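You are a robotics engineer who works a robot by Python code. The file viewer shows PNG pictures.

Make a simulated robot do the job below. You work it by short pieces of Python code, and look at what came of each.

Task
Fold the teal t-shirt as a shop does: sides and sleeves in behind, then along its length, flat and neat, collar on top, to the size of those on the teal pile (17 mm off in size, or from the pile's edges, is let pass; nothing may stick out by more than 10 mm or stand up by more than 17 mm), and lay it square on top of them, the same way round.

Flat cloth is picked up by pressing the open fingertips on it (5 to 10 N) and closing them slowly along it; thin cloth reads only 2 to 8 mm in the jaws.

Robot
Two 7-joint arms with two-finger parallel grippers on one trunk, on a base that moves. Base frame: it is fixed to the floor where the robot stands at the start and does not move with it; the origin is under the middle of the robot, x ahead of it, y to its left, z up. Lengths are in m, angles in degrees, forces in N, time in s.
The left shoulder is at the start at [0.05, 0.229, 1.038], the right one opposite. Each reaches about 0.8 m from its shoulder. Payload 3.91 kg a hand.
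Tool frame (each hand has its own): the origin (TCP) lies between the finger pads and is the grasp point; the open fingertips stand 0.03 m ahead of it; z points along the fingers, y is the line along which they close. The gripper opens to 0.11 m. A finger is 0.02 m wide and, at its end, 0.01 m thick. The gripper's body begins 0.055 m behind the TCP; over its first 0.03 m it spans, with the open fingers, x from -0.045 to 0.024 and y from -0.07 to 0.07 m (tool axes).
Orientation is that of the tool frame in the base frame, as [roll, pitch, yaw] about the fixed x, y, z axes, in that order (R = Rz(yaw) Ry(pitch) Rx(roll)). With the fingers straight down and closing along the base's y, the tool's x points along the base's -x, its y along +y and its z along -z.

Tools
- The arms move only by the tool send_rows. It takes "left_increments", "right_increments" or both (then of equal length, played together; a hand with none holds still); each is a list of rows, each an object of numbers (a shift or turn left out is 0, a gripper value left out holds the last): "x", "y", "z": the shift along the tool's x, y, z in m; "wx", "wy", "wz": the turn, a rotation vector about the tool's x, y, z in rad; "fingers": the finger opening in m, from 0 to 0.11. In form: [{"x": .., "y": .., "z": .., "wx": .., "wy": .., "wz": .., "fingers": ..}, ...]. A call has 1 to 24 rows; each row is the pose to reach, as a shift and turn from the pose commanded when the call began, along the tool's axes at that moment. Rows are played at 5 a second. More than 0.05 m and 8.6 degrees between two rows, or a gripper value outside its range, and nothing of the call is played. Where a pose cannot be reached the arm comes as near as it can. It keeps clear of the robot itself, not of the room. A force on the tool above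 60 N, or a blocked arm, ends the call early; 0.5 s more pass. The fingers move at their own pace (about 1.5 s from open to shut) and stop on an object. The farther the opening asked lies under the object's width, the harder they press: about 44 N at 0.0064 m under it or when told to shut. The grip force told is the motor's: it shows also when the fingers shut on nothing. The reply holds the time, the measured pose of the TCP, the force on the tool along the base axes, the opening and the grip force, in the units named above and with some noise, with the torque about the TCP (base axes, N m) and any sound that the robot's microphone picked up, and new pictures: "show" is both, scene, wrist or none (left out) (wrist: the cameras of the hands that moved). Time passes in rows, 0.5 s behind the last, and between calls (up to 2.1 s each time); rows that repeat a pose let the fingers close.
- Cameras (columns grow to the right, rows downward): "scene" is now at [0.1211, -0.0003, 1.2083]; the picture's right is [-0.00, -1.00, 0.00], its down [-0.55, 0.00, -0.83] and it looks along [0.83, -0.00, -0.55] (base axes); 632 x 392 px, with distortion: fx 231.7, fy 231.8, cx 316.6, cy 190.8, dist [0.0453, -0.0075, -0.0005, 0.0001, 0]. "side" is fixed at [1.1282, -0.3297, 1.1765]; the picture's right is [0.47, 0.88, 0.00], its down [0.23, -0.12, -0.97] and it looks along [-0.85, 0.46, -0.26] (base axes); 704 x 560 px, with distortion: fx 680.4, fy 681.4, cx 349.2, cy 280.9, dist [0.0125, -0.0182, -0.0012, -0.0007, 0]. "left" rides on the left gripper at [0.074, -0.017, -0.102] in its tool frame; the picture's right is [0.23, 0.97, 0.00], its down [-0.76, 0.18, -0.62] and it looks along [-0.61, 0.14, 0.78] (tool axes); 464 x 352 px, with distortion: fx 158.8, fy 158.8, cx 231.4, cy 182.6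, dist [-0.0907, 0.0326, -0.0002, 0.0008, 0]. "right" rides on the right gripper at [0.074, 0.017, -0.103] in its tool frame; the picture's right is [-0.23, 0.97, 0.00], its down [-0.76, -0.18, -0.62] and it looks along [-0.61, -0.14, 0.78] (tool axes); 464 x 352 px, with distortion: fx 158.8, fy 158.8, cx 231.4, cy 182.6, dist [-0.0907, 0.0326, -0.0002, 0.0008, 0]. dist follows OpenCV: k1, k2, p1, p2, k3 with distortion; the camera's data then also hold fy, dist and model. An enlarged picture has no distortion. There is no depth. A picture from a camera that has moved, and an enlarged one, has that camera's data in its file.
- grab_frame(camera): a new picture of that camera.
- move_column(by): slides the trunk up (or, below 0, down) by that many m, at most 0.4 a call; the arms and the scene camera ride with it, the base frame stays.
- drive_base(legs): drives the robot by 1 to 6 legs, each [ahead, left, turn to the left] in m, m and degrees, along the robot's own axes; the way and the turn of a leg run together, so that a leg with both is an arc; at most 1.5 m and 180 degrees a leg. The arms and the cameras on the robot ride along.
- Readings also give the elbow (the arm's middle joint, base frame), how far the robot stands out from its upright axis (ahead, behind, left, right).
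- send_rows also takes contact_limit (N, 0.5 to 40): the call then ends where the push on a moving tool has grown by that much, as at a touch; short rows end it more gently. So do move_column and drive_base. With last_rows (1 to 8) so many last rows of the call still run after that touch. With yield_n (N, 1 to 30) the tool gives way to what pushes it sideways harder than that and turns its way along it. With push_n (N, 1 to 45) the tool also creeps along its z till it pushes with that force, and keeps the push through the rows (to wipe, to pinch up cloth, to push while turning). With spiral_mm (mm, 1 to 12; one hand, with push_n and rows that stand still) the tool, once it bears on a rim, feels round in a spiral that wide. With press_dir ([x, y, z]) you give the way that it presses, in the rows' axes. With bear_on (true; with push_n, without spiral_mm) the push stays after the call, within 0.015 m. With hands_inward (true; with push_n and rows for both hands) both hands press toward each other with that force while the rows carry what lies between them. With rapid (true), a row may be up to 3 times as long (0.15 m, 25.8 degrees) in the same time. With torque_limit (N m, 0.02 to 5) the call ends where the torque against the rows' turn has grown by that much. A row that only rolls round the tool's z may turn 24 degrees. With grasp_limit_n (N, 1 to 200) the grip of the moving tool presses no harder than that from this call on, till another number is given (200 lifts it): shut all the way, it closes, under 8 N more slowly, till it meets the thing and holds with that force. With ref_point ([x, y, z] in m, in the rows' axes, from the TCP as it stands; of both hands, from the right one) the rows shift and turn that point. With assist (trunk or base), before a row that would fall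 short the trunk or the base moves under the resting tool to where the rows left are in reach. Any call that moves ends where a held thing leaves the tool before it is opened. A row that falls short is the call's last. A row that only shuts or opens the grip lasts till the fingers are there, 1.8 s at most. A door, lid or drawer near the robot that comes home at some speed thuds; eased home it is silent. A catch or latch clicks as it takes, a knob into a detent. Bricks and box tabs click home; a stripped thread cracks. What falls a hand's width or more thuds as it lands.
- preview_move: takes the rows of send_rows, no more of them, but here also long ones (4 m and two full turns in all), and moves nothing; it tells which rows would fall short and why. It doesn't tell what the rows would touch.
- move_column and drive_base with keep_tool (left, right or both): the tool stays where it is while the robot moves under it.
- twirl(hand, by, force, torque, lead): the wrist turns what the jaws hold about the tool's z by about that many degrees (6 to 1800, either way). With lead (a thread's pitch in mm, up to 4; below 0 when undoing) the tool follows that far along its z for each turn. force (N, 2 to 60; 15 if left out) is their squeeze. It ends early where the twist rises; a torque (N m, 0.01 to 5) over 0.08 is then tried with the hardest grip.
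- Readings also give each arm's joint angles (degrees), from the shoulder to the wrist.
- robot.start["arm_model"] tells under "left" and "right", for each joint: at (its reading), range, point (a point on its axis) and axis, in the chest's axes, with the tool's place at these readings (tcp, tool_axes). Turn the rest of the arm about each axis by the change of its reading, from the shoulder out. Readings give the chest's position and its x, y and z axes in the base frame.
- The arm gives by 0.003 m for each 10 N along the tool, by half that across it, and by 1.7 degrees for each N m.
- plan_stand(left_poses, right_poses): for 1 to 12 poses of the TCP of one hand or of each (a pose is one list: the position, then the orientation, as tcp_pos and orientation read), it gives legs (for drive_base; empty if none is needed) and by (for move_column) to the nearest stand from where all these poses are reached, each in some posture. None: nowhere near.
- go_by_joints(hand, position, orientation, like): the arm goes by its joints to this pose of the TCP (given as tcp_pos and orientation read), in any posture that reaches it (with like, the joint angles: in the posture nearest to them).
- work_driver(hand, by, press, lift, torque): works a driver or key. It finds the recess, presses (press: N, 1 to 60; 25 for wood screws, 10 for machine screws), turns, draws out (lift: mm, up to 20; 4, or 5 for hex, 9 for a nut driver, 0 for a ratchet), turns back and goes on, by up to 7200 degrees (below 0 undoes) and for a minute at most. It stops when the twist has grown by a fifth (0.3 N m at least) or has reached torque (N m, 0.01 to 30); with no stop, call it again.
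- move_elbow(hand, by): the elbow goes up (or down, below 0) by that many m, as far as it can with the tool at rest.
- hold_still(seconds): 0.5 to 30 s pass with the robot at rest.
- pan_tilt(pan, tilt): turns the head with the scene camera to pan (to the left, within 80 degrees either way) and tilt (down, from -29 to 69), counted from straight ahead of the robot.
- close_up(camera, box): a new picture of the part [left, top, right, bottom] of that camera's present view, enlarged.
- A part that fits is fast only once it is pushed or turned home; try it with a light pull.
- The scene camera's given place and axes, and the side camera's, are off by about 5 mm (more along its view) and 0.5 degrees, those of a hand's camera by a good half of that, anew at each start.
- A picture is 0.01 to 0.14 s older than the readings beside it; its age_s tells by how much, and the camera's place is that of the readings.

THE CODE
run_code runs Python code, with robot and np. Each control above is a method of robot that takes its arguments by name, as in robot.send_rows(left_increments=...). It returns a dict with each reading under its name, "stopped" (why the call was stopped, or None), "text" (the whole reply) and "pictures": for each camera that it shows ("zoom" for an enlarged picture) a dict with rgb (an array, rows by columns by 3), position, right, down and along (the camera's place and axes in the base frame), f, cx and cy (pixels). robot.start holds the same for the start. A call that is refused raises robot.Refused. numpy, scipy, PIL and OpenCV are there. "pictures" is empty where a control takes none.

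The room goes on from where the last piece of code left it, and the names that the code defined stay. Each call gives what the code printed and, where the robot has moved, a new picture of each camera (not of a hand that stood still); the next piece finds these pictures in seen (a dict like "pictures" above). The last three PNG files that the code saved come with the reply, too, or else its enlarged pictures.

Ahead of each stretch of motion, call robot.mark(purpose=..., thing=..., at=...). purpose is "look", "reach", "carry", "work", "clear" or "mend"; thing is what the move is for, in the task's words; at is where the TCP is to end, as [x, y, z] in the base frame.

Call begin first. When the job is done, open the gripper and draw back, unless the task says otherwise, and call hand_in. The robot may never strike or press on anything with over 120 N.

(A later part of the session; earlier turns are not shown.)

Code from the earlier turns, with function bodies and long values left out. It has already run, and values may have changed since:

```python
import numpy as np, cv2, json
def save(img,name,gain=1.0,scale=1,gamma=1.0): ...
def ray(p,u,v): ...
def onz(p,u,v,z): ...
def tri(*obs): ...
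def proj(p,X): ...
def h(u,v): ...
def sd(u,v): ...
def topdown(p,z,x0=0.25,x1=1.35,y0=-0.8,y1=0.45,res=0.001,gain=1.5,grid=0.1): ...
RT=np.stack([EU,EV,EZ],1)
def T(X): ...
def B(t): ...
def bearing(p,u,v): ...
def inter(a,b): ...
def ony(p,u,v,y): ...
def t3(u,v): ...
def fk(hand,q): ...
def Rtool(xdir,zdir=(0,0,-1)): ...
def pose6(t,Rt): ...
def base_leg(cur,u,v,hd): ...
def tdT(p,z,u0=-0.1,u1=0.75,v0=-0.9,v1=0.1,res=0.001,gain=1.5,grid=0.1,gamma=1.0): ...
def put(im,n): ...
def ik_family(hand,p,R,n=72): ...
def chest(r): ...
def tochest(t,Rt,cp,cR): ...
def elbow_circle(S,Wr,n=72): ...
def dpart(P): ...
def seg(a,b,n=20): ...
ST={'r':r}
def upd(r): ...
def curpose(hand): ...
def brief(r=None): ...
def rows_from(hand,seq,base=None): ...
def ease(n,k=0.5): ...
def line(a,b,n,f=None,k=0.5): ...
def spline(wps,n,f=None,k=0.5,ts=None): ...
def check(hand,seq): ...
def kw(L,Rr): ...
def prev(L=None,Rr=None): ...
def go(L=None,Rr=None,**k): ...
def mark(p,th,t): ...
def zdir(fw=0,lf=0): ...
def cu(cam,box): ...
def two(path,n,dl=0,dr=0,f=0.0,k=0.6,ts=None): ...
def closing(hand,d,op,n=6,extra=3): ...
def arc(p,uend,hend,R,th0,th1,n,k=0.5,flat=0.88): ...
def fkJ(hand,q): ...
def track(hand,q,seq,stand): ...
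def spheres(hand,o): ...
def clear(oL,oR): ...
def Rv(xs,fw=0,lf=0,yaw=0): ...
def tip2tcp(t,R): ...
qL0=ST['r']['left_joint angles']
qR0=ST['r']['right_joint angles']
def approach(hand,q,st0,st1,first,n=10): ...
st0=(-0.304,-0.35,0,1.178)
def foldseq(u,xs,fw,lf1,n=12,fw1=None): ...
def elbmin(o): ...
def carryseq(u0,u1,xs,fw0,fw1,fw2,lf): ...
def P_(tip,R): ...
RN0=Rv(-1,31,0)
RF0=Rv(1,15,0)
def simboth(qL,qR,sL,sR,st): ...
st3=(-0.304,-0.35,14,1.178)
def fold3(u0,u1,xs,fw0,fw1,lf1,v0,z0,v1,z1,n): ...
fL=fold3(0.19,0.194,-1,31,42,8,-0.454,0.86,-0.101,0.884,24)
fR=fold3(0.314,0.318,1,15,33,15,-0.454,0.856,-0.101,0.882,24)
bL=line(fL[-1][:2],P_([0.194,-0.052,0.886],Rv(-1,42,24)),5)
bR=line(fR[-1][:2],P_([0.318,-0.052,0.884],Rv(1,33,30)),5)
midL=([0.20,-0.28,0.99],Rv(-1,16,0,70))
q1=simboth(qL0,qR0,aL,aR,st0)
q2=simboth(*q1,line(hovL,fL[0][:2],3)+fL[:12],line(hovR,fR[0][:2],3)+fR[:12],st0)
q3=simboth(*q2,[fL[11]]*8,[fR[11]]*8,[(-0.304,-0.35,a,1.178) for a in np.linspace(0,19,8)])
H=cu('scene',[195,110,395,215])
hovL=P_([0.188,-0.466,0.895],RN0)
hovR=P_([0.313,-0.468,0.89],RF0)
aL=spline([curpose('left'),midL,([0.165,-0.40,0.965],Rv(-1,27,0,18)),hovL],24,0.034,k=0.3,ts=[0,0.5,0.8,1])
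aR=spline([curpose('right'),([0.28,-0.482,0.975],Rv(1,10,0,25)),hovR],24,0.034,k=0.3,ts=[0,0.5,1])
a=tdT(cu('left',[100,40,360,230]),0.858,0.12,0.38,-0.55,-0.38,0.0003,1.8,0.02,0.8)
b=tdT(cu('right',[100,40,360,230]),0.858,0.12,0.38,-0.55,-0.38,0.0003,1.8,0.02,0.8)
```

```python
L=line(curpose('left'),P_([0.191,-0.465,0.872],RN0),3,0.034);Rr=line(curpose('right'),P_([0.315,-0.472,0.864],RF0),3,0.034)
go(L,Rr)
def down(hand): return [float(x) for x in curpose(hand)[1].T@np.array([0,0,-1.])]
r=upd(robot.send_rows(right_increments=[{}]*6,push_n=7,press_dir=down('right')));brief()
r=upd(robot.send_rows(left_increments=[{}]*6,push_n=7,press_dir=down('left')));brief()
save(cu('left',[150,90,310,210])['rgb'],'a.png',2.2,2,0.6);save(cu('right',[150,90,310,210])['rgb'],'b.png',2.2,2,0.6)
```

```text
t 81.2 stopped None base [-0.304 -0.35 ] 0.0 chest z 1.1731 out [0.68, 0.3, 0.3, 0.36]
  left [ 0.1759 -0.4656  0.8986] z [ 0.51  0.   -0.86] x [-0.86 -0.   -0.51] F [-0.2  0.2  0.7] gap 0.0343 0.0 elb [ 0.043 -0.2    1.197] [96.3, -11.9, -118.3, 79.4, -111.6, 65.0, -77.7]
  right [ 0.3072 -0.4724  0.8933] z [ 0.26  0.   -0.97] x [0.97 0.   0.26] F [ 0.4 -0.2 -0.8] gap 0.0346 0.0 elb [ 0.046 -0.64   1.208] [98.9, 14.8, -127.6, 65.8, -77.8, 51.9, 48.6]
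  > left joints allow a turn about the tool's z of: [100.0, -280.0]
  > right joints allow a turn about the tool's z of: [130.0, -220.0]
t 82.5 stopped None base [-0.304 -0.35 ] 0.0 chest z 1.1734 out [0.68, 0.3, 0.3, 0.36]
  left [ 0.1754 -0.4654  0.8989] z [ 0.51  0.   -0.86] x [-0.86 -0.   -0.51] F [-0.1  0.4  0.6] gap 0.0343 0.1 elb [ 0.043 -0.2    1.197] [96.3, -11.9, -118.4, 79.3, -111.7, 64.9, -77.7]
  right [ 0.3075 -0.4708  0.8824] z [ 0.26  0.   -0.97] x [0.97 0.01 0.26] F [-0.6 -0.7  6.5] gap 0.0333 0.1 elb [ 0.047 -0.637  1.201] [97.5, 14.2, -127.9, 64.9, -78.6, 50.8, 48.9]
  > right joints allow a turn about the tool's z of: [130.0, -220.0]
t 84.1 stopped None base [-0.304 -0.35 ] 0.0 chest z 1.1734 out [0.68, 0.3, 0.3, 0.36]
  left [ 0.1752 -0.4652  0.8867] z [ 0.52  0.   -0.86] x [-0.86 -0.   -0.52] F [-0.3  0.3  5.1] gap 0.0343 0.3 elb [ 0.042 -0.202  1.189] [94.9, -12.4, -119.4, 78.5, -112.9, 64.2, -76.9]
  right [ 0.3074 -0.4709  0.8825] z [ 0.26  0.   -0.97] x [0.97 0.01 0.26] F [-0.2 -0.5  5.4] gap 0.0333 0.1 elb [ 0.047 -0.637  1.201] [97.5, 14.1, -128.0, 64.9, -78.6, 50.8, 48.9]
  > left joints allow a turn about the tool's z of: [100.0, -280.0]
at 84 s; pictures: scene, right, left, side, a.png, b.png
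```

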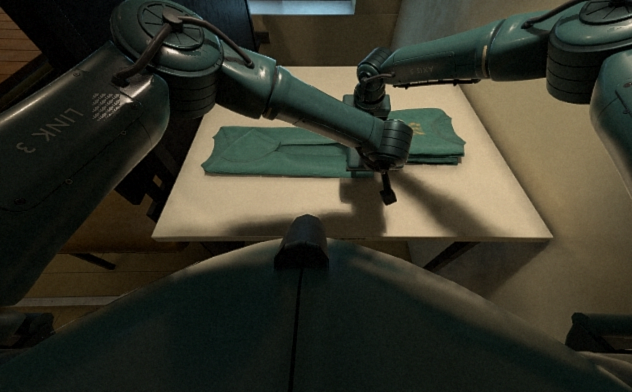

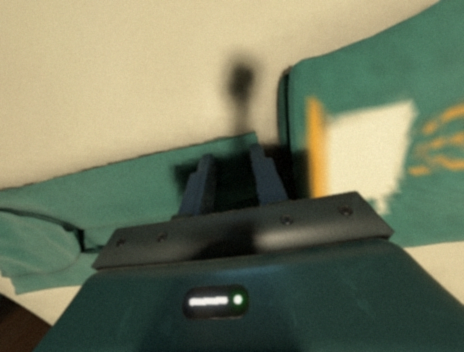

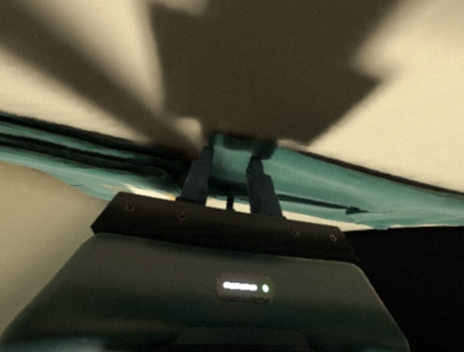

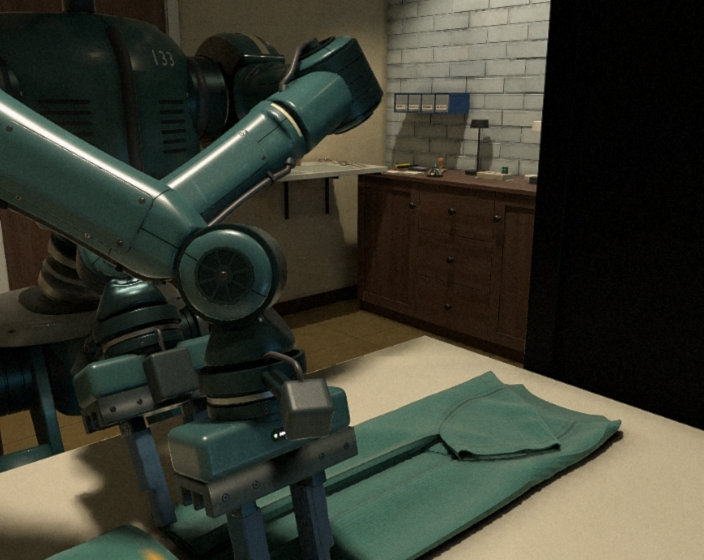

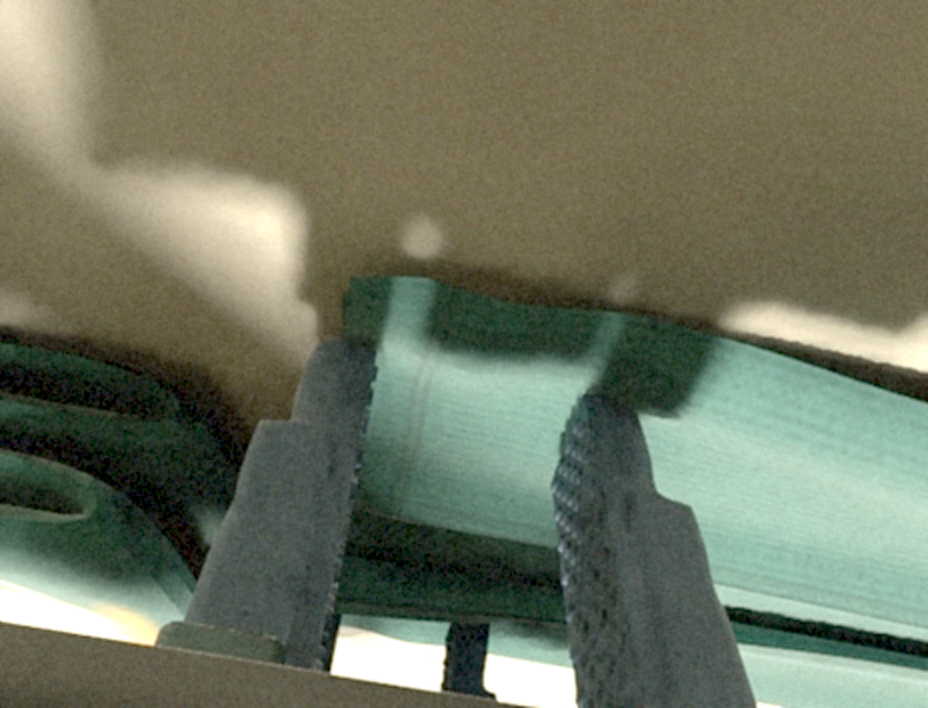

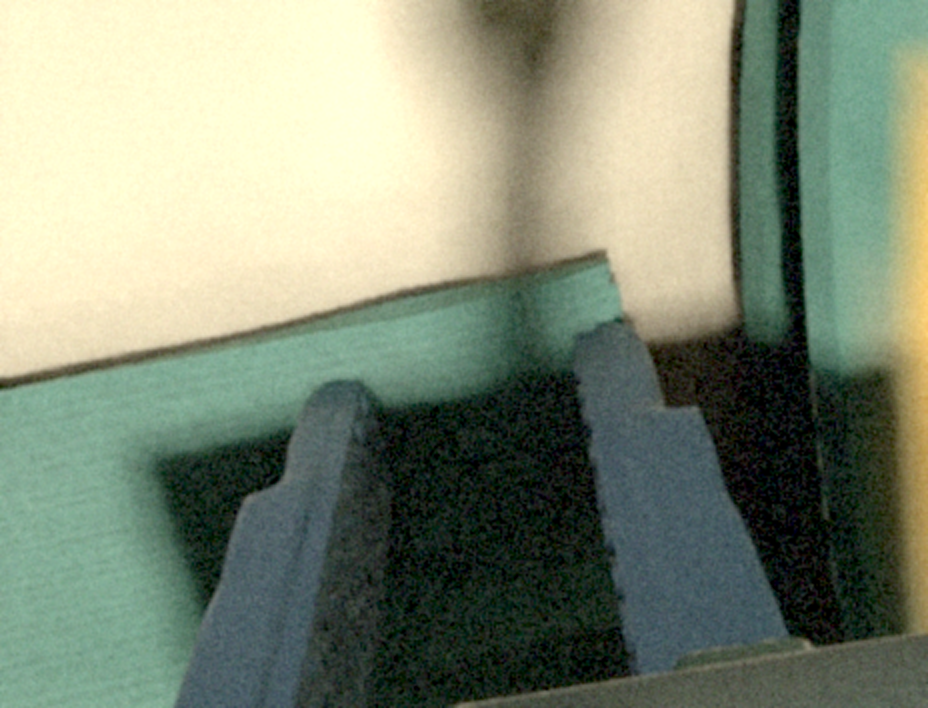

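```python
def closing2(hand,d,fs,dz=0.0):
    p,R=curpose(hand);d=np.array(d,float);n=len(fs)
    s=[(p+[0,0,-dz],R,None)]+[(p+d*((i+1)/n)+[0,0,-dz],R,f) for i,f in enumerate(fs)]
    return s+[s[-1]]*3
fs=[0.029,0.024,0.018,0.012,0.006,0.0]
go(closing2('left',[0,0.014,0],fs,0.0006),closing2('right',[0,0.014,0],fs,0.0005))
save(cu('left',[150,90,310,210])['rgb'],'a.png',2.2,2,0.6);save(cu('right',[150,90,310,210])['rgb'],'b.png',2.2,2,0.6)
save(cu('side',[130,440,330,560])['rgb'],'c.png',2.2,1,0.6)
```

```text
t 86.1 stopped None base [-0.304 -0.35 ] 0.0 chest z 1.1741 out [0.68, 0.3, 0.3, 0.36]
  left [ 0.1752 -0.4522  0.8869] z [ 0.52 -0.01 -0.86] x [-0.86 -0.   -0.52] F [-0.3 -1.3  6.4] gap 0.0065 22.3 elb [ 0.045 -0.189  1.193] [95.5, -9.9, -119.9, 81.6, -114.0, 63.3, -75.8]
  right [ 0.3076 -0.4584  0.8827] z [ 0.26 -0.   -0.96] x [0.96 0.   0.26] F [ 0.3 -2.1  7.7] gap 0.007 16.9 elb [ 0.049 -0.63   1.195] [96.1, 12.8, -125.7, 63.5, -80.4, 52.4, 50.3]
  > left joints allow a turn about the tool's z of: [100.0, -280.0]
  > right joints allow a turn about the tool's z of: [120.0, -220.0]
at 86 s; pictures: scene, right, left, side, a.png, b.png, c.png
```

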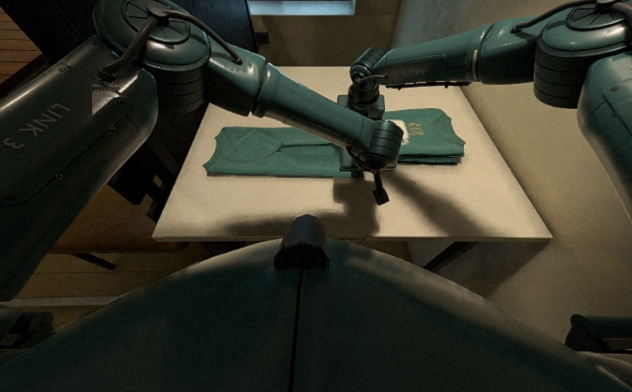

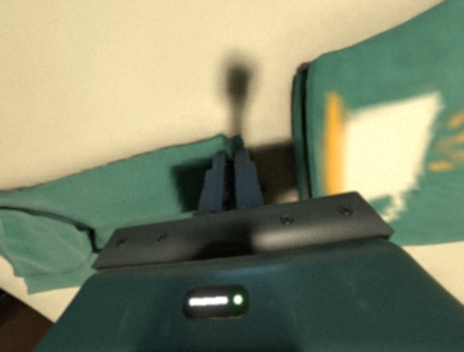

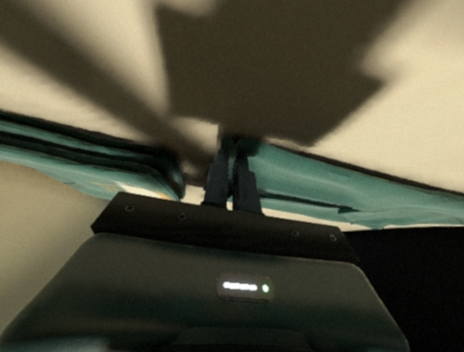

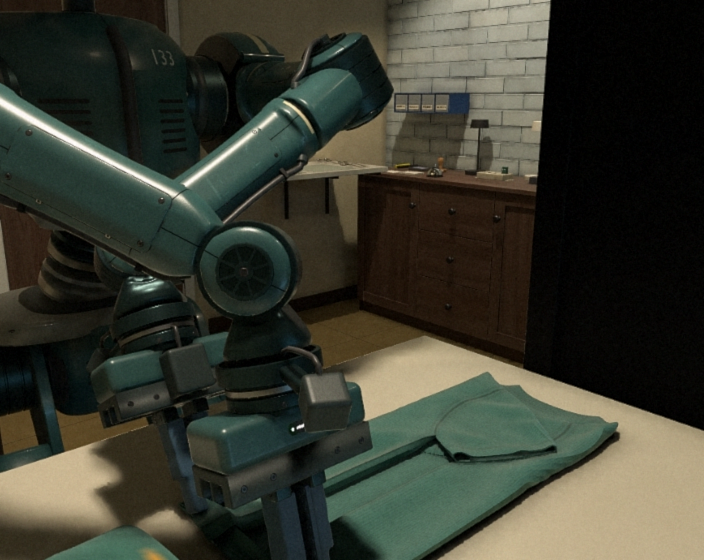

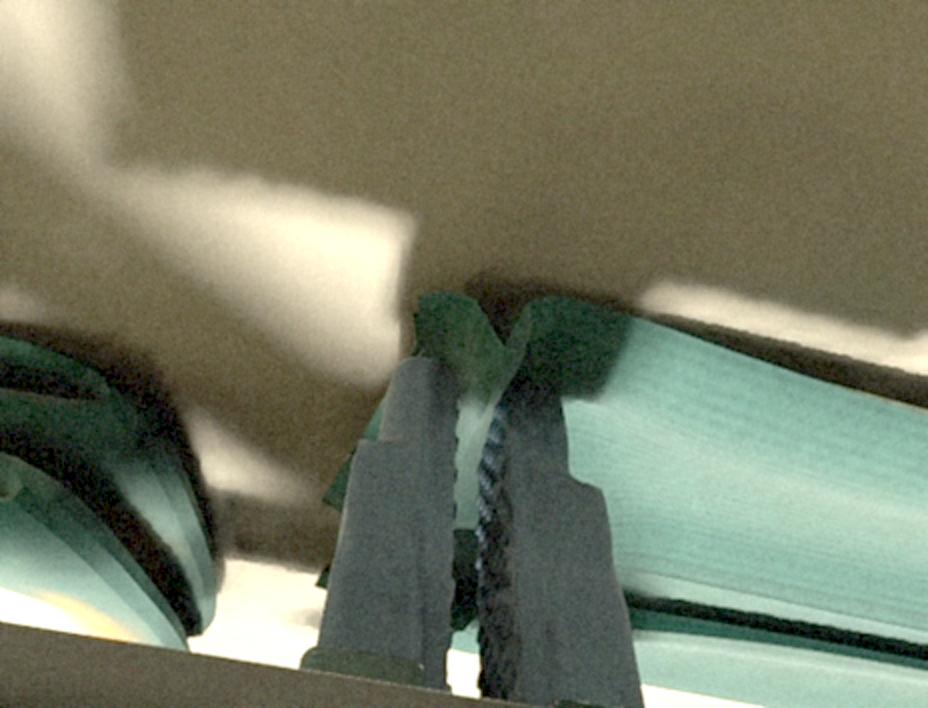

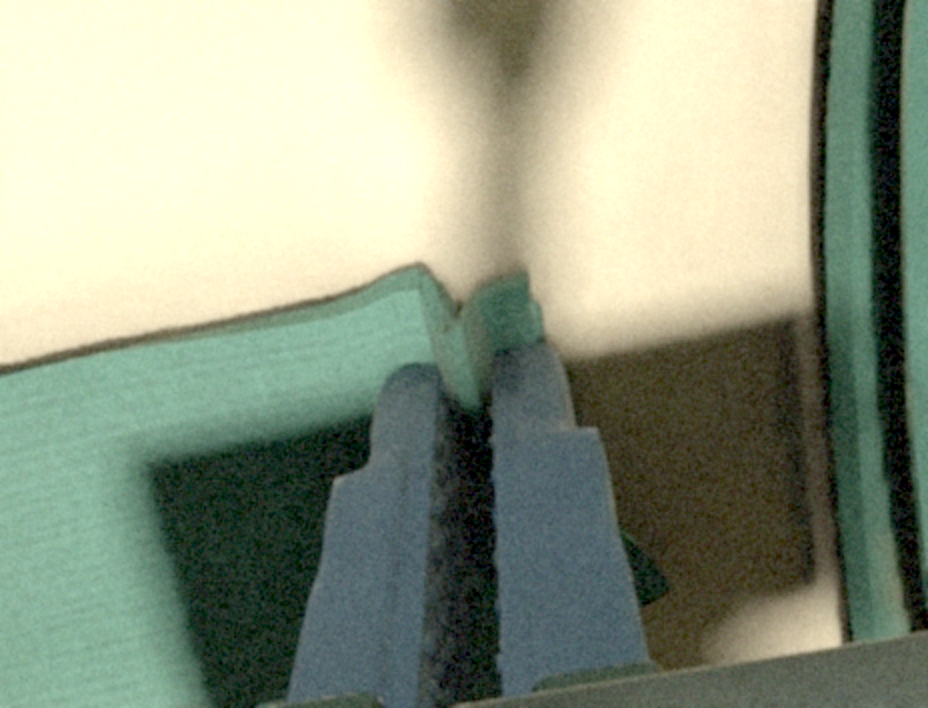

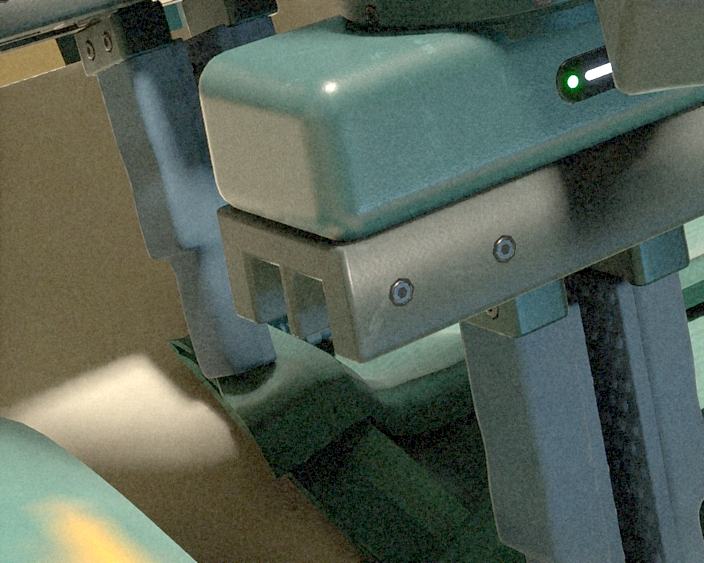

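```python
def tipof(hand):
    p,R=curpose(hand);return p+R[:,2]*0.03
tl,tr=tipof('left'),tipof('right');print(tl,tr)
XF=np.array([0,0.04,0.10,0.175,0.25,0.31,0.351])/0.351;HF=np.array([0,0.05,0.11,0.148,0.112,0.05,0])
def foldw(t0,t1,xs,fw0,fw1,lf1):
    return [P_(np.array(t0)+(np.array(t1)-t0)*x+[0,0,hh],Rv(xs,fw0+(fw1-fw0)*x,lf1*x**2)) for x,hh in zip(XF,HF)]
wL=foldw(tl,[tl[0]+0.004,-0.104,0.886],-1,31,42,8);wR=foldw(tr,[tr[0]+0.004,-0.109,0.882],1,15,33,15)
L=spline([curpose('left')]+wL[1:4],13,0.0,k=0.7);Rr=spline([curpose('right')]+wR[1:4],13,0.0,k=0.7)
mark('work','teal t-shirt: fold along its length, hem to collar',[0.18,-0.105,0.91])
prev(L,Rr);go(L,Rr)
save(cu('side',[230,260,660,560])['rgb'],'c.png',1.8,2,0.7)
```

```text
[ 0.19066988 -0.45235881  0.86121261] [ 0.31551819 -0.45849443  0.85376332]
[(np.float64(0.0257), np.float64(0.7)), (np.float64(0.0258), np.float64(1.3))] every row is in reach
t 89.2 stopped None base [-0.304 -0.35 ] 0.0 chest z 1.174 out [0.66, 0.3, 0.4, 0.3]
  left [ 0.1749 -0.2798  1.0433] z [ 0.59  0.03 -0.81] x [-0.81  0.02 -0.59] F [-0.2  0.2  0.4] gap 0.0065 22.5 elb [ 0.004 -0.013  1.306] [118.7, 23.3, -116.4, 115.2, -110.0, 69.0, -83.4]
  right [ 0.3048 -0.2857  1.039 ] z [ 0.4   0.06 -0.91] x [ 0.92 -0.02  0.4 ] F [ 0.  -0.8 -0.6] gap 0.0068 16.0 elb [ 0.038 -0.526  1.259] [107.7, -6.2, -116.1, 54.3, -77.6, 62.8, 60.2]
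  > left joints allow a turn about the tool's z of: [90.0, -290.0]
  > right joints allow a turn about the tool's z of: [110.0, -230.0]
at 89 s; pictures: scene, right, left, side, c.png
```

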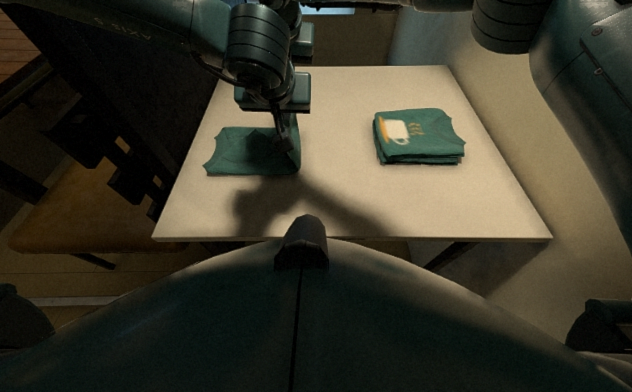

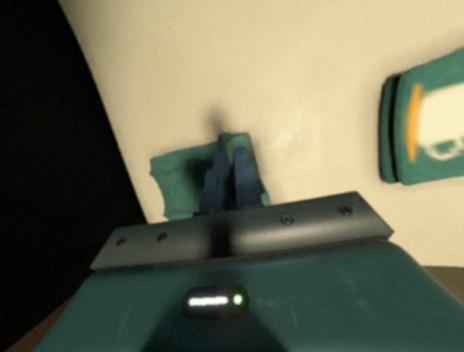

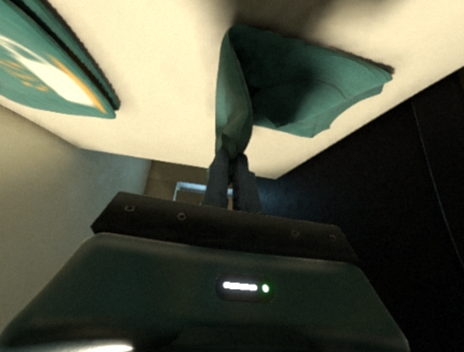

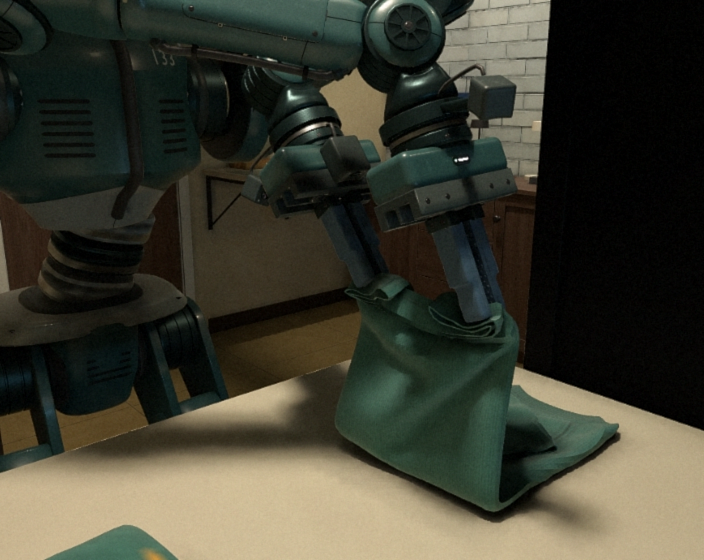

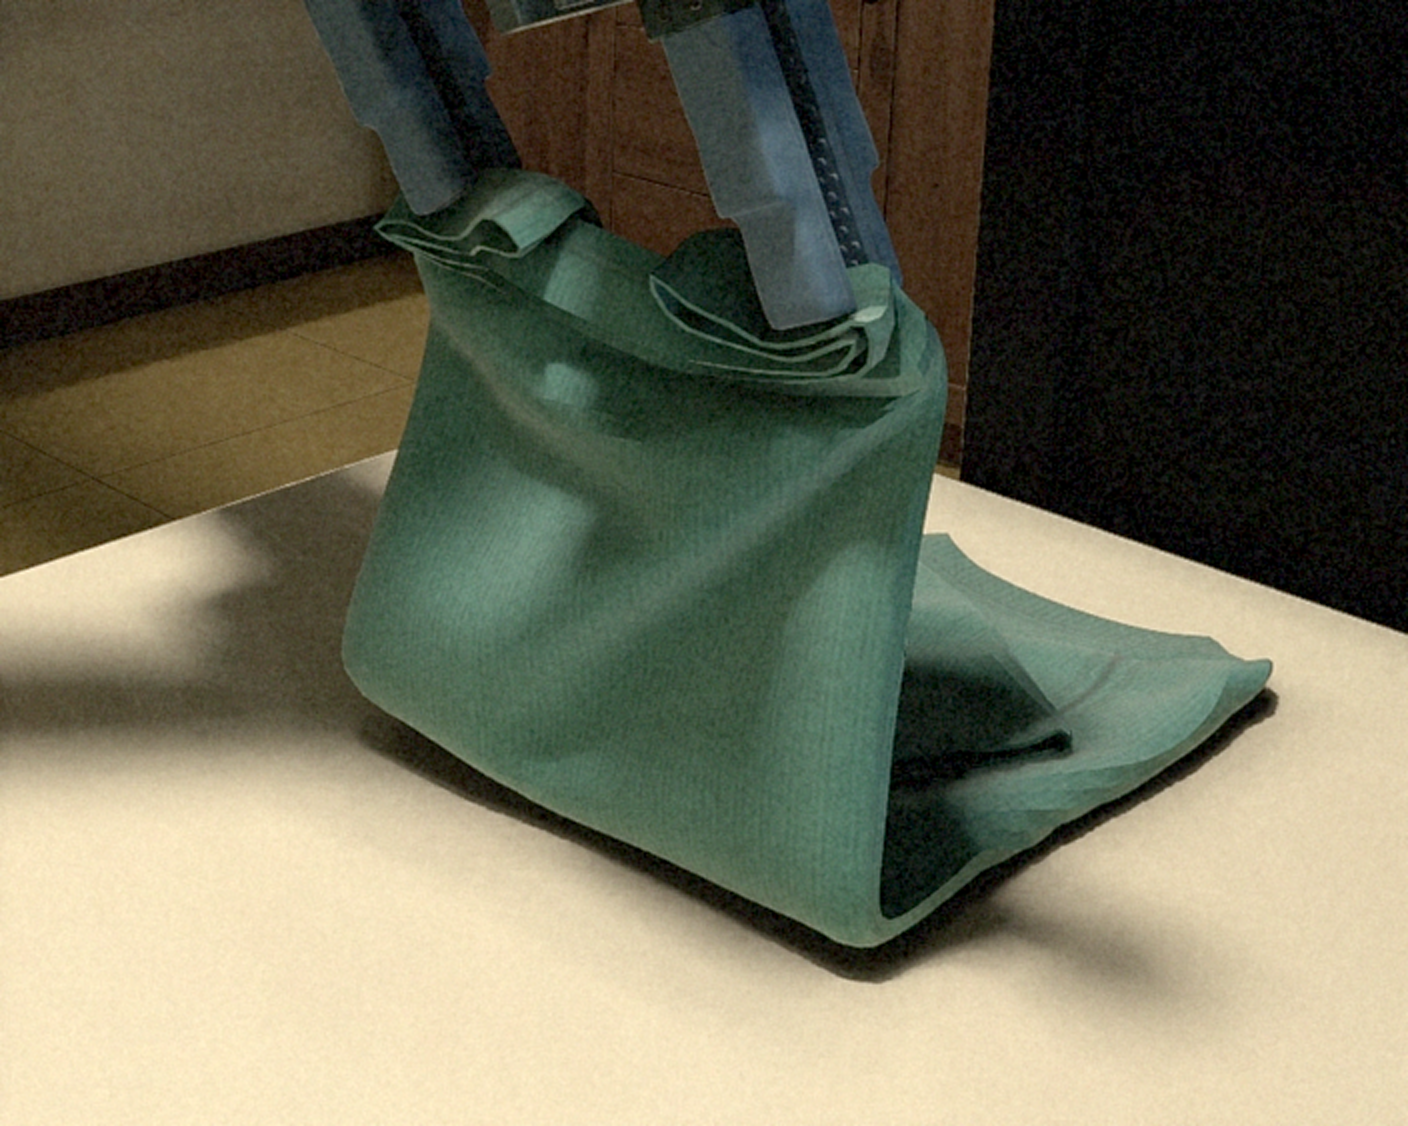

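```python
r=upd(robot.drive_base(legs=[[0,0,19.0]],keep_tool='both'));brief()
def stand_now():
    r=ST['r'];b=T(r['chest position']);ax=np.array(r['chest axes'])[0]
    return (b[0],b[1],np.degrees(np.arctan2(ax[1],ax[0]))-12.6,b[2])
def simnow(L,Rr): return simboth(ST['r']['left_joint angles'],ST['r']['right_joint angles'],L,Rr,stand_now())
L=spline([curpose('left')]+wL[4:],14,0.0,k=0.7);Rr=spline([curpose('right')]+wR[4:],14,0.0,k=0.7)
simnow(L,Rr);prev(L,Rr)
H=cu('scene',[260,100,440,215]);put(tdT(H,0.858,0.08,0.42,-0.4,0.03,0.0005,1.8,0.05),'a.png')
```

```text
t 92.8 stopped None base [-0.308 -0.351] 19.0 chest z 1.1737 out [0.64, 0.3, 0.3, 0.4]
  left [ 0.1754 -0.2806  1.0432] z [ 0.59  0.03 -0.81] x [-0.81  0.02 -0.59] F [-0.3  0.2  0.5] gap 0.0065 22.5 elb [-0.059 -0.028  1.292] [113.5, 2.3, -109.6, 97.6, -106.7, 62.9, -96.1]
  right [ 0.3054 -0.2872  1.0381] z [ 0.4   0.06 -0.91] x [ 0.92 -0.03  0.4 ] F [ 0.2 -0.5 -0.6] gap 0.0068 15.5 elb [ 0.099 -0.555  1.3  ] [117.7, 21.3, -126.2, 82.5, -83.0, 59.8, 77.1]
err 0.0 0.001 {'arms': 0.033, 'part': 0.053, 'wall': 0.228, 'table': 0.059, 'chest': 0.141}
  qL [ 101.   23. -127.  106. -142.   52.  -90.] elb [-0.09  0.08  1.22]  qR [  95.   -5. -127.   55. -101.   45.   98.] elb [ 0.09 -0.41  1.19]
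[(np.float64(0.0229), np.float64(0.8)), (np.float64(0.0228), np.float64(1.4))] every row is in reach
at 93 s; pictures: scene, side, a.png
```

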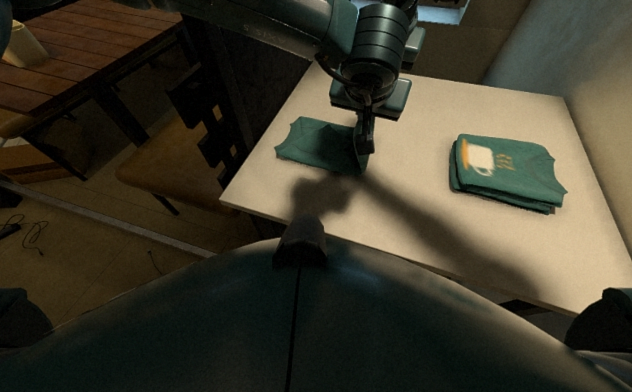

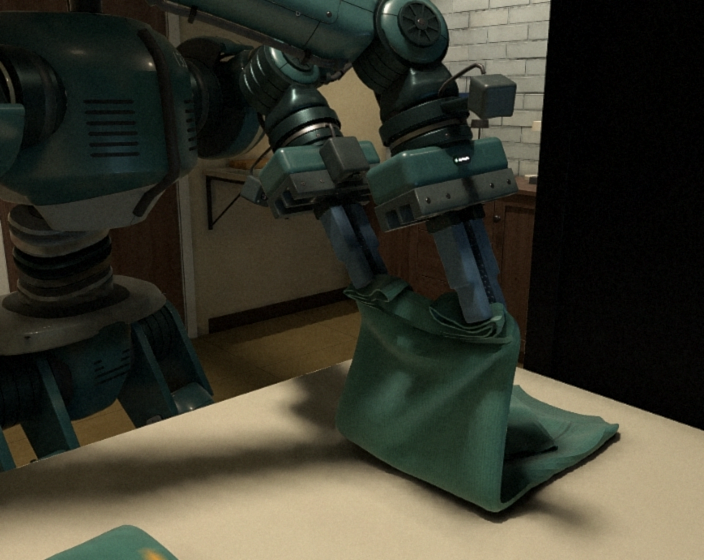

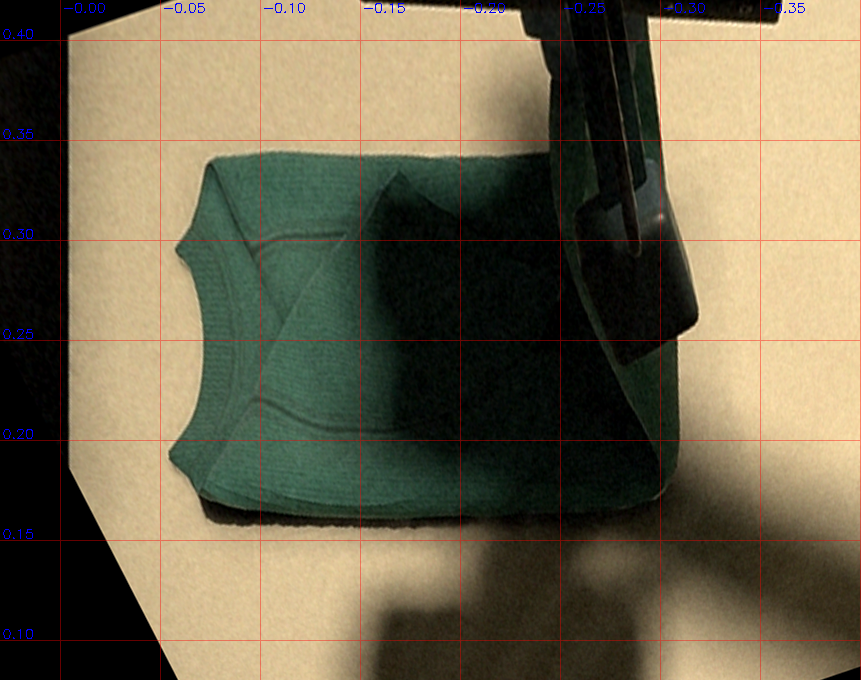

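```python
wL=foldw(tl,[tl[0]+0.002,-0.105,0.887],-1,31,42,8);wR=foldw(tr,[tr[0]+0.002,-0.112,0.882],1,15,33,15)
L=spline([curpose('left')]+wL[4:],14,0.0,k=0.7);Rr=spline([curpose('right')]+wR[4:],14,0.0,k=0.7)
go(L,Rr);print(tipof('left'),tipof('right'))
save(cu('side',[330,330,680,560])['rgb'],'c.png',1.8,2,0.7)
H=cu('scene',[255,100,395,190]);put(tdT(H,0.865,0.08,0.42,-0.4,0.03,0.0005,1.8,0.05),'a.png')
save(np.hstack([cu('left',[130,70,340,230])['rgb'],cu('right',[130,70,340,230])['rgb']]),'b.png',2.0,1.5,0.6)
```

```text
t 96.0 stopped None base [-0.308 -0.351] 19.0 chest z 1.1735 out [0.68, 0.3, 0.4, 0.3]
  left [ 0.1724 -0.108   0.9088] z [ 0.67  0.1  -0.74] x [-0.74  0.09 -0.66] F [-0.3 -0.   0.6] gap 0.0065 22.3 elb [-0.095  0.079  1.216] [100.8, 23.1, -127.0, 106.0, -141.5, 52.2, -89.9]
  right [ 0.3009 -0.1185  0.9066] z [ 0.55  0.22 -0.81] x [ 0.84 -0.14  0.53] F [ 0.3 -1.  -0.4] gap 0.0065 14.8 elb [ 0.093 -0.411  1.188] [94.8, -4.4, -126.5, 56.2, -102.2, 45.3, 99.6]
  > left joints allow a turn about the tool's z of: [100.0, -130.0]
  > right joints allow a turn about the tool's z of: [80.0, -270.0]
[ 0.19240289 -0.10495697  0.88665931] [ 0.31728004 -0.11203951  0.8823102 ]
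at 96 s; pictures: scene, right, left, side, c.png, a.png, b.png
```

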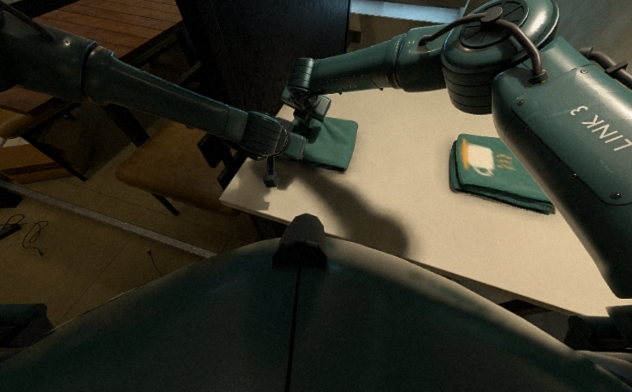

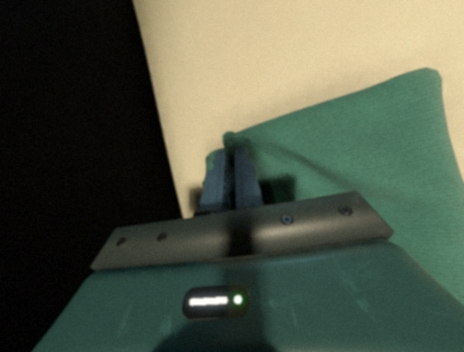

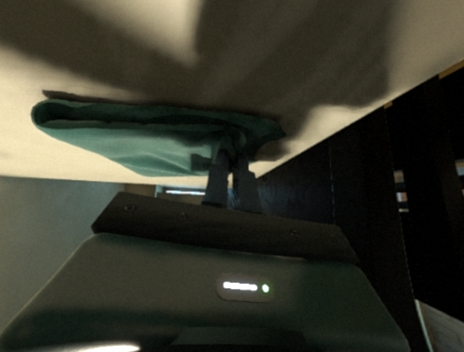

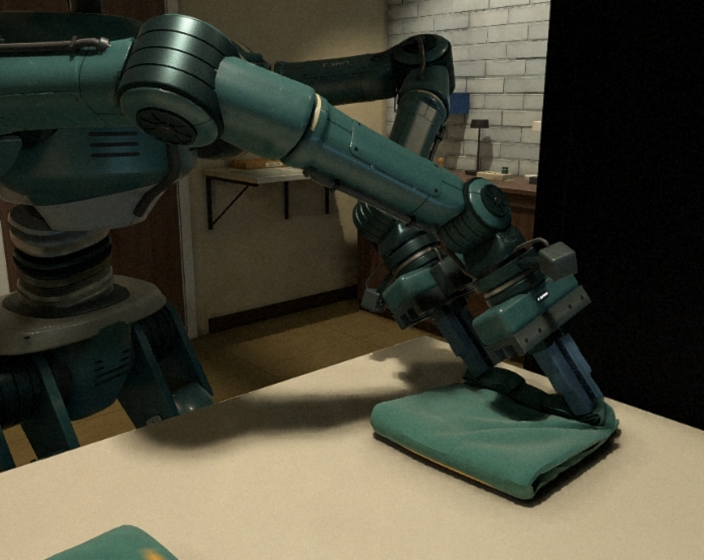

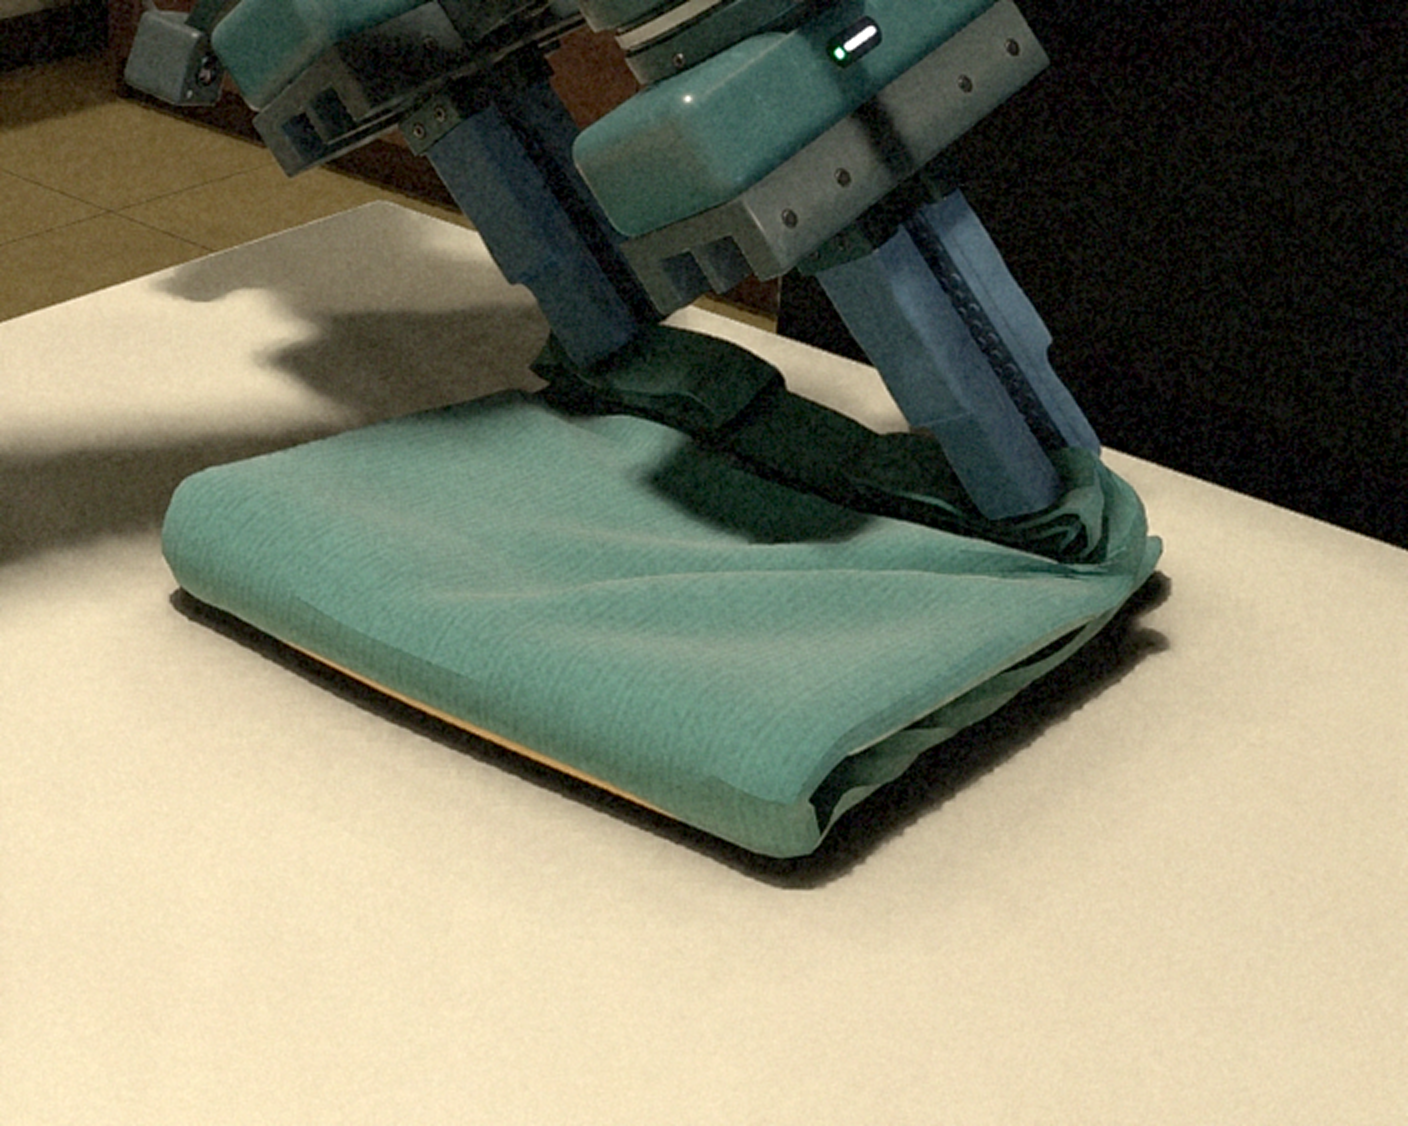

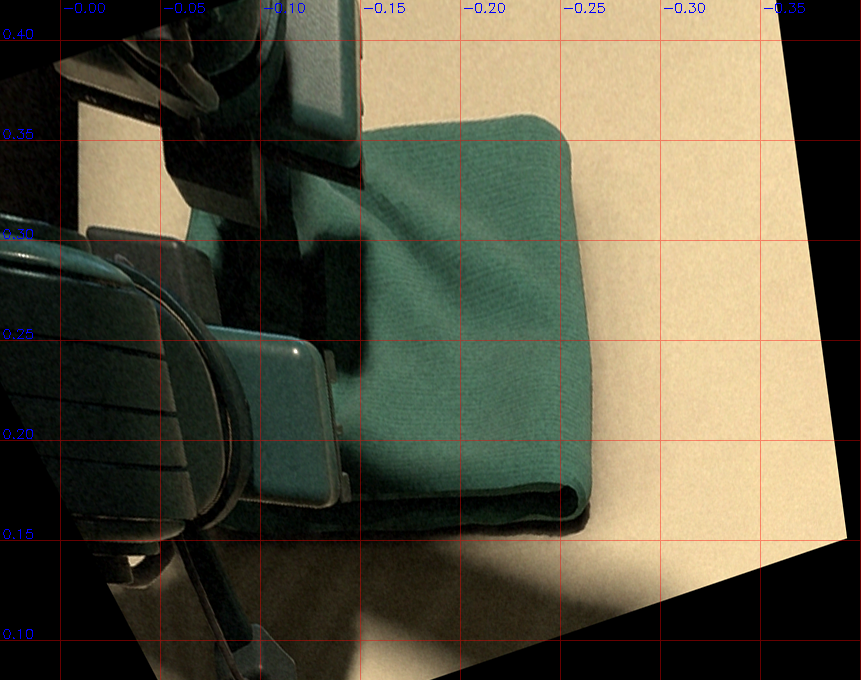

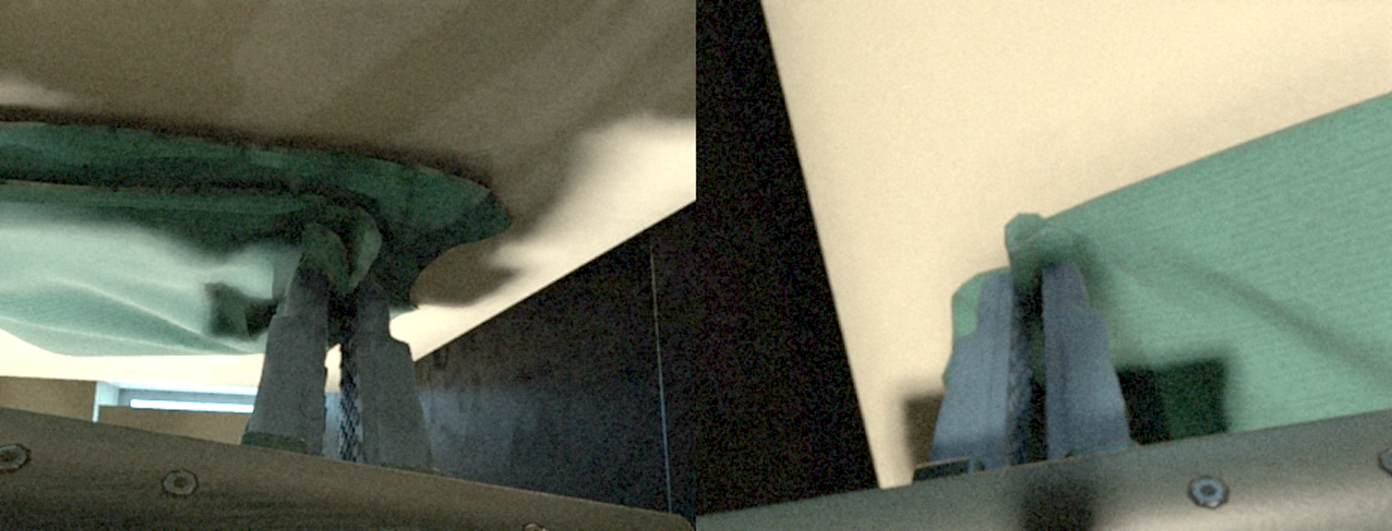

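```python
Cd=cu('side',[330,330,680,560]);Cs=cu('scene',[270,100,380,180]);Cr=cu('right',[180,40,464,260]);Cl=cu('left',[10,60,310,200])
save(Cs['rgb'],'a.png',2.2,2,0.6);save(Cr['rgb'],'b.png',1.6,2,0.6);save(Cl['rgb'],'c.png',2.0,2,0.55)
put(tdT(Cr,0.87,0.15,0.42,-0.35,0.0,0.0004,1.6,0.02),'d.png')
for k,uv in {'far fold':(800,820),'near fold':(165,545),'far shoulder':(1162,545)}.items(): print(k,[T(onz(Cd,*h(*uv),z)).round(3) for z in (0.862,0.868,0.874)])
```

```text
far fold [array([ 0.339, -0.245,  0.862]), array([ 0.345, -0.254,  0.868]), array([ 0.35 , -0.262,  0.874])]
near fold [array([ 0.162, -0.26 ,  0.862]), array([ 0.171, -0.268,  0.868]), array([ 0.179, -0.276,  0.874])]
far shoulder [array([ 0.326, -0.071,  0.862]), array([ 0.331, -0.083,  0.868]), array([ 0.337, -0.095,  0.874])]
at 96 s; pictures: b.png, c.png, d.png
```

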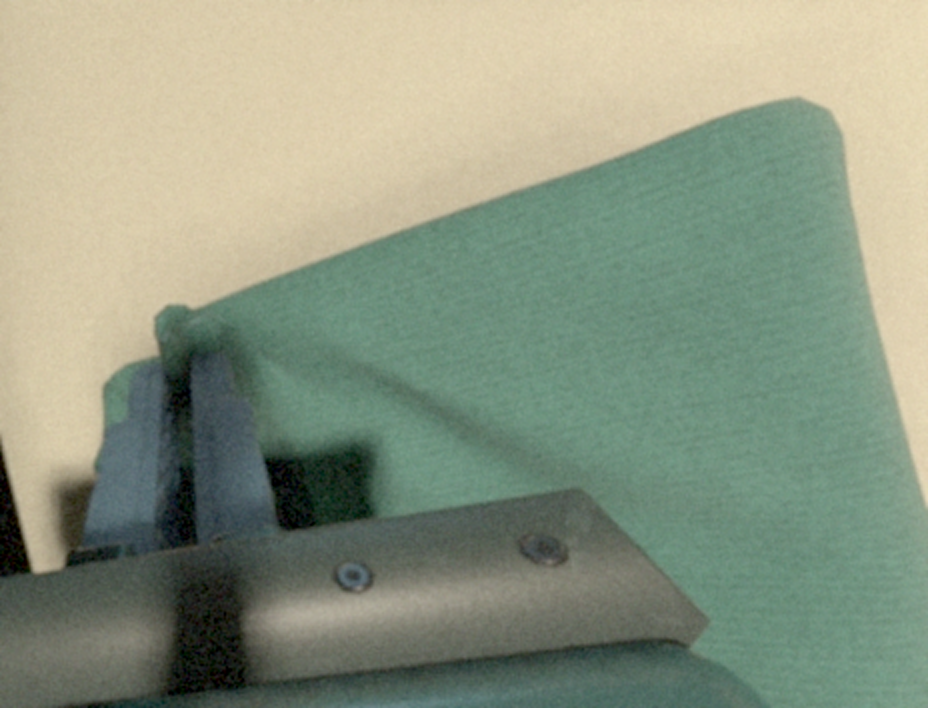

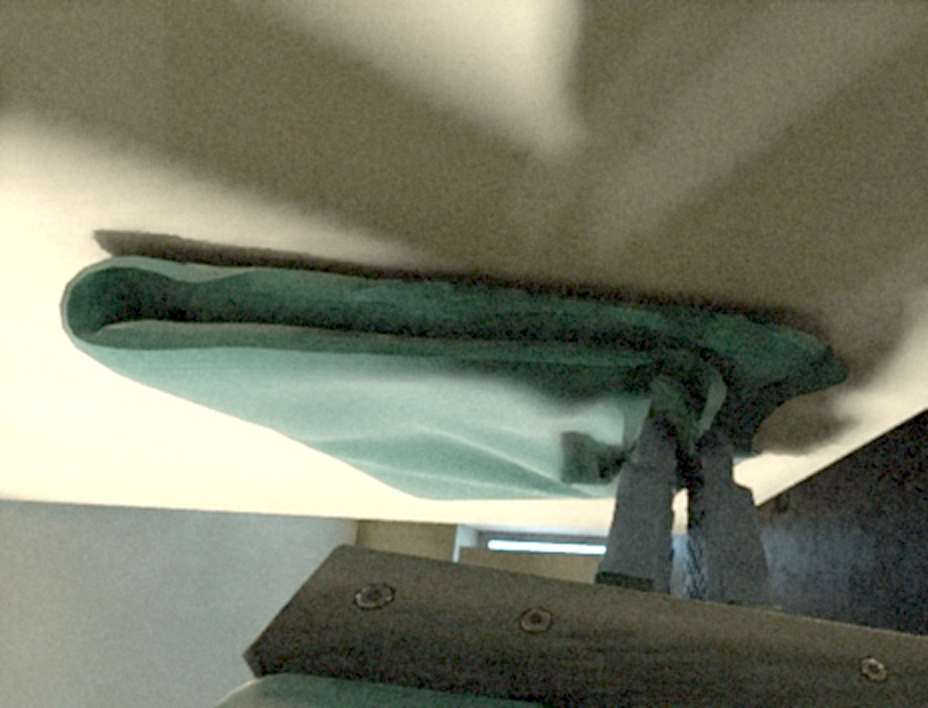

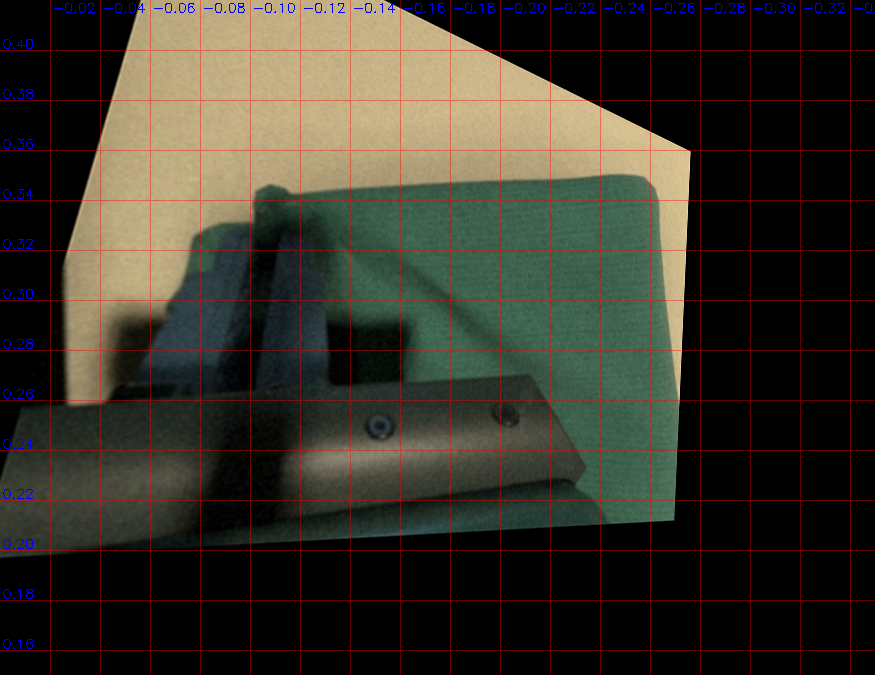

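```python
def onu(p,a,b,u):
    o,d=ray(p,a,b);o=T(o);d=d@RT;return o+d*(u-o[0])/d[0]
for k,(uv,u) in {'foldouter':((62,305),0.165),'foldbot':((120,257),0.165),'foldtop':((110,345),0.165),'shoulder':((830,350),0.165),'tip':((846,375),0.195),'bulge':((726,385),0.168),'curlbot':((680,350),0.168),'loop':((693,450),0.175)}.items(): print(k,onu(Cl,*h(*uv),u).round(4))
save(cu('side',[540,370,640,450])['rgb'],'a.png',2.5,2,0.6)
save(cu('left',[195,100,295,185])['rgb'],'b.png',2.8,2,0.55)
```

```text
foldouter [ 0.165  -0.2474  0.8755]
foldbot [ 0.165  -0.2391  0.8626]
foldtop [ 0.165  -0.2372  0.8836]
shoulder [ 0.165  -0.0683  0.8653]
tip [ 0.195  -0.0465  0.8562]
bulge [ 0.168  -0.0979  0.8775]
curlbot [ 0.168  -0.111   0.8686]
loop [ 0.175  -0.1055  0.8946]
at 96 s; pictures: a.png, b.png
```

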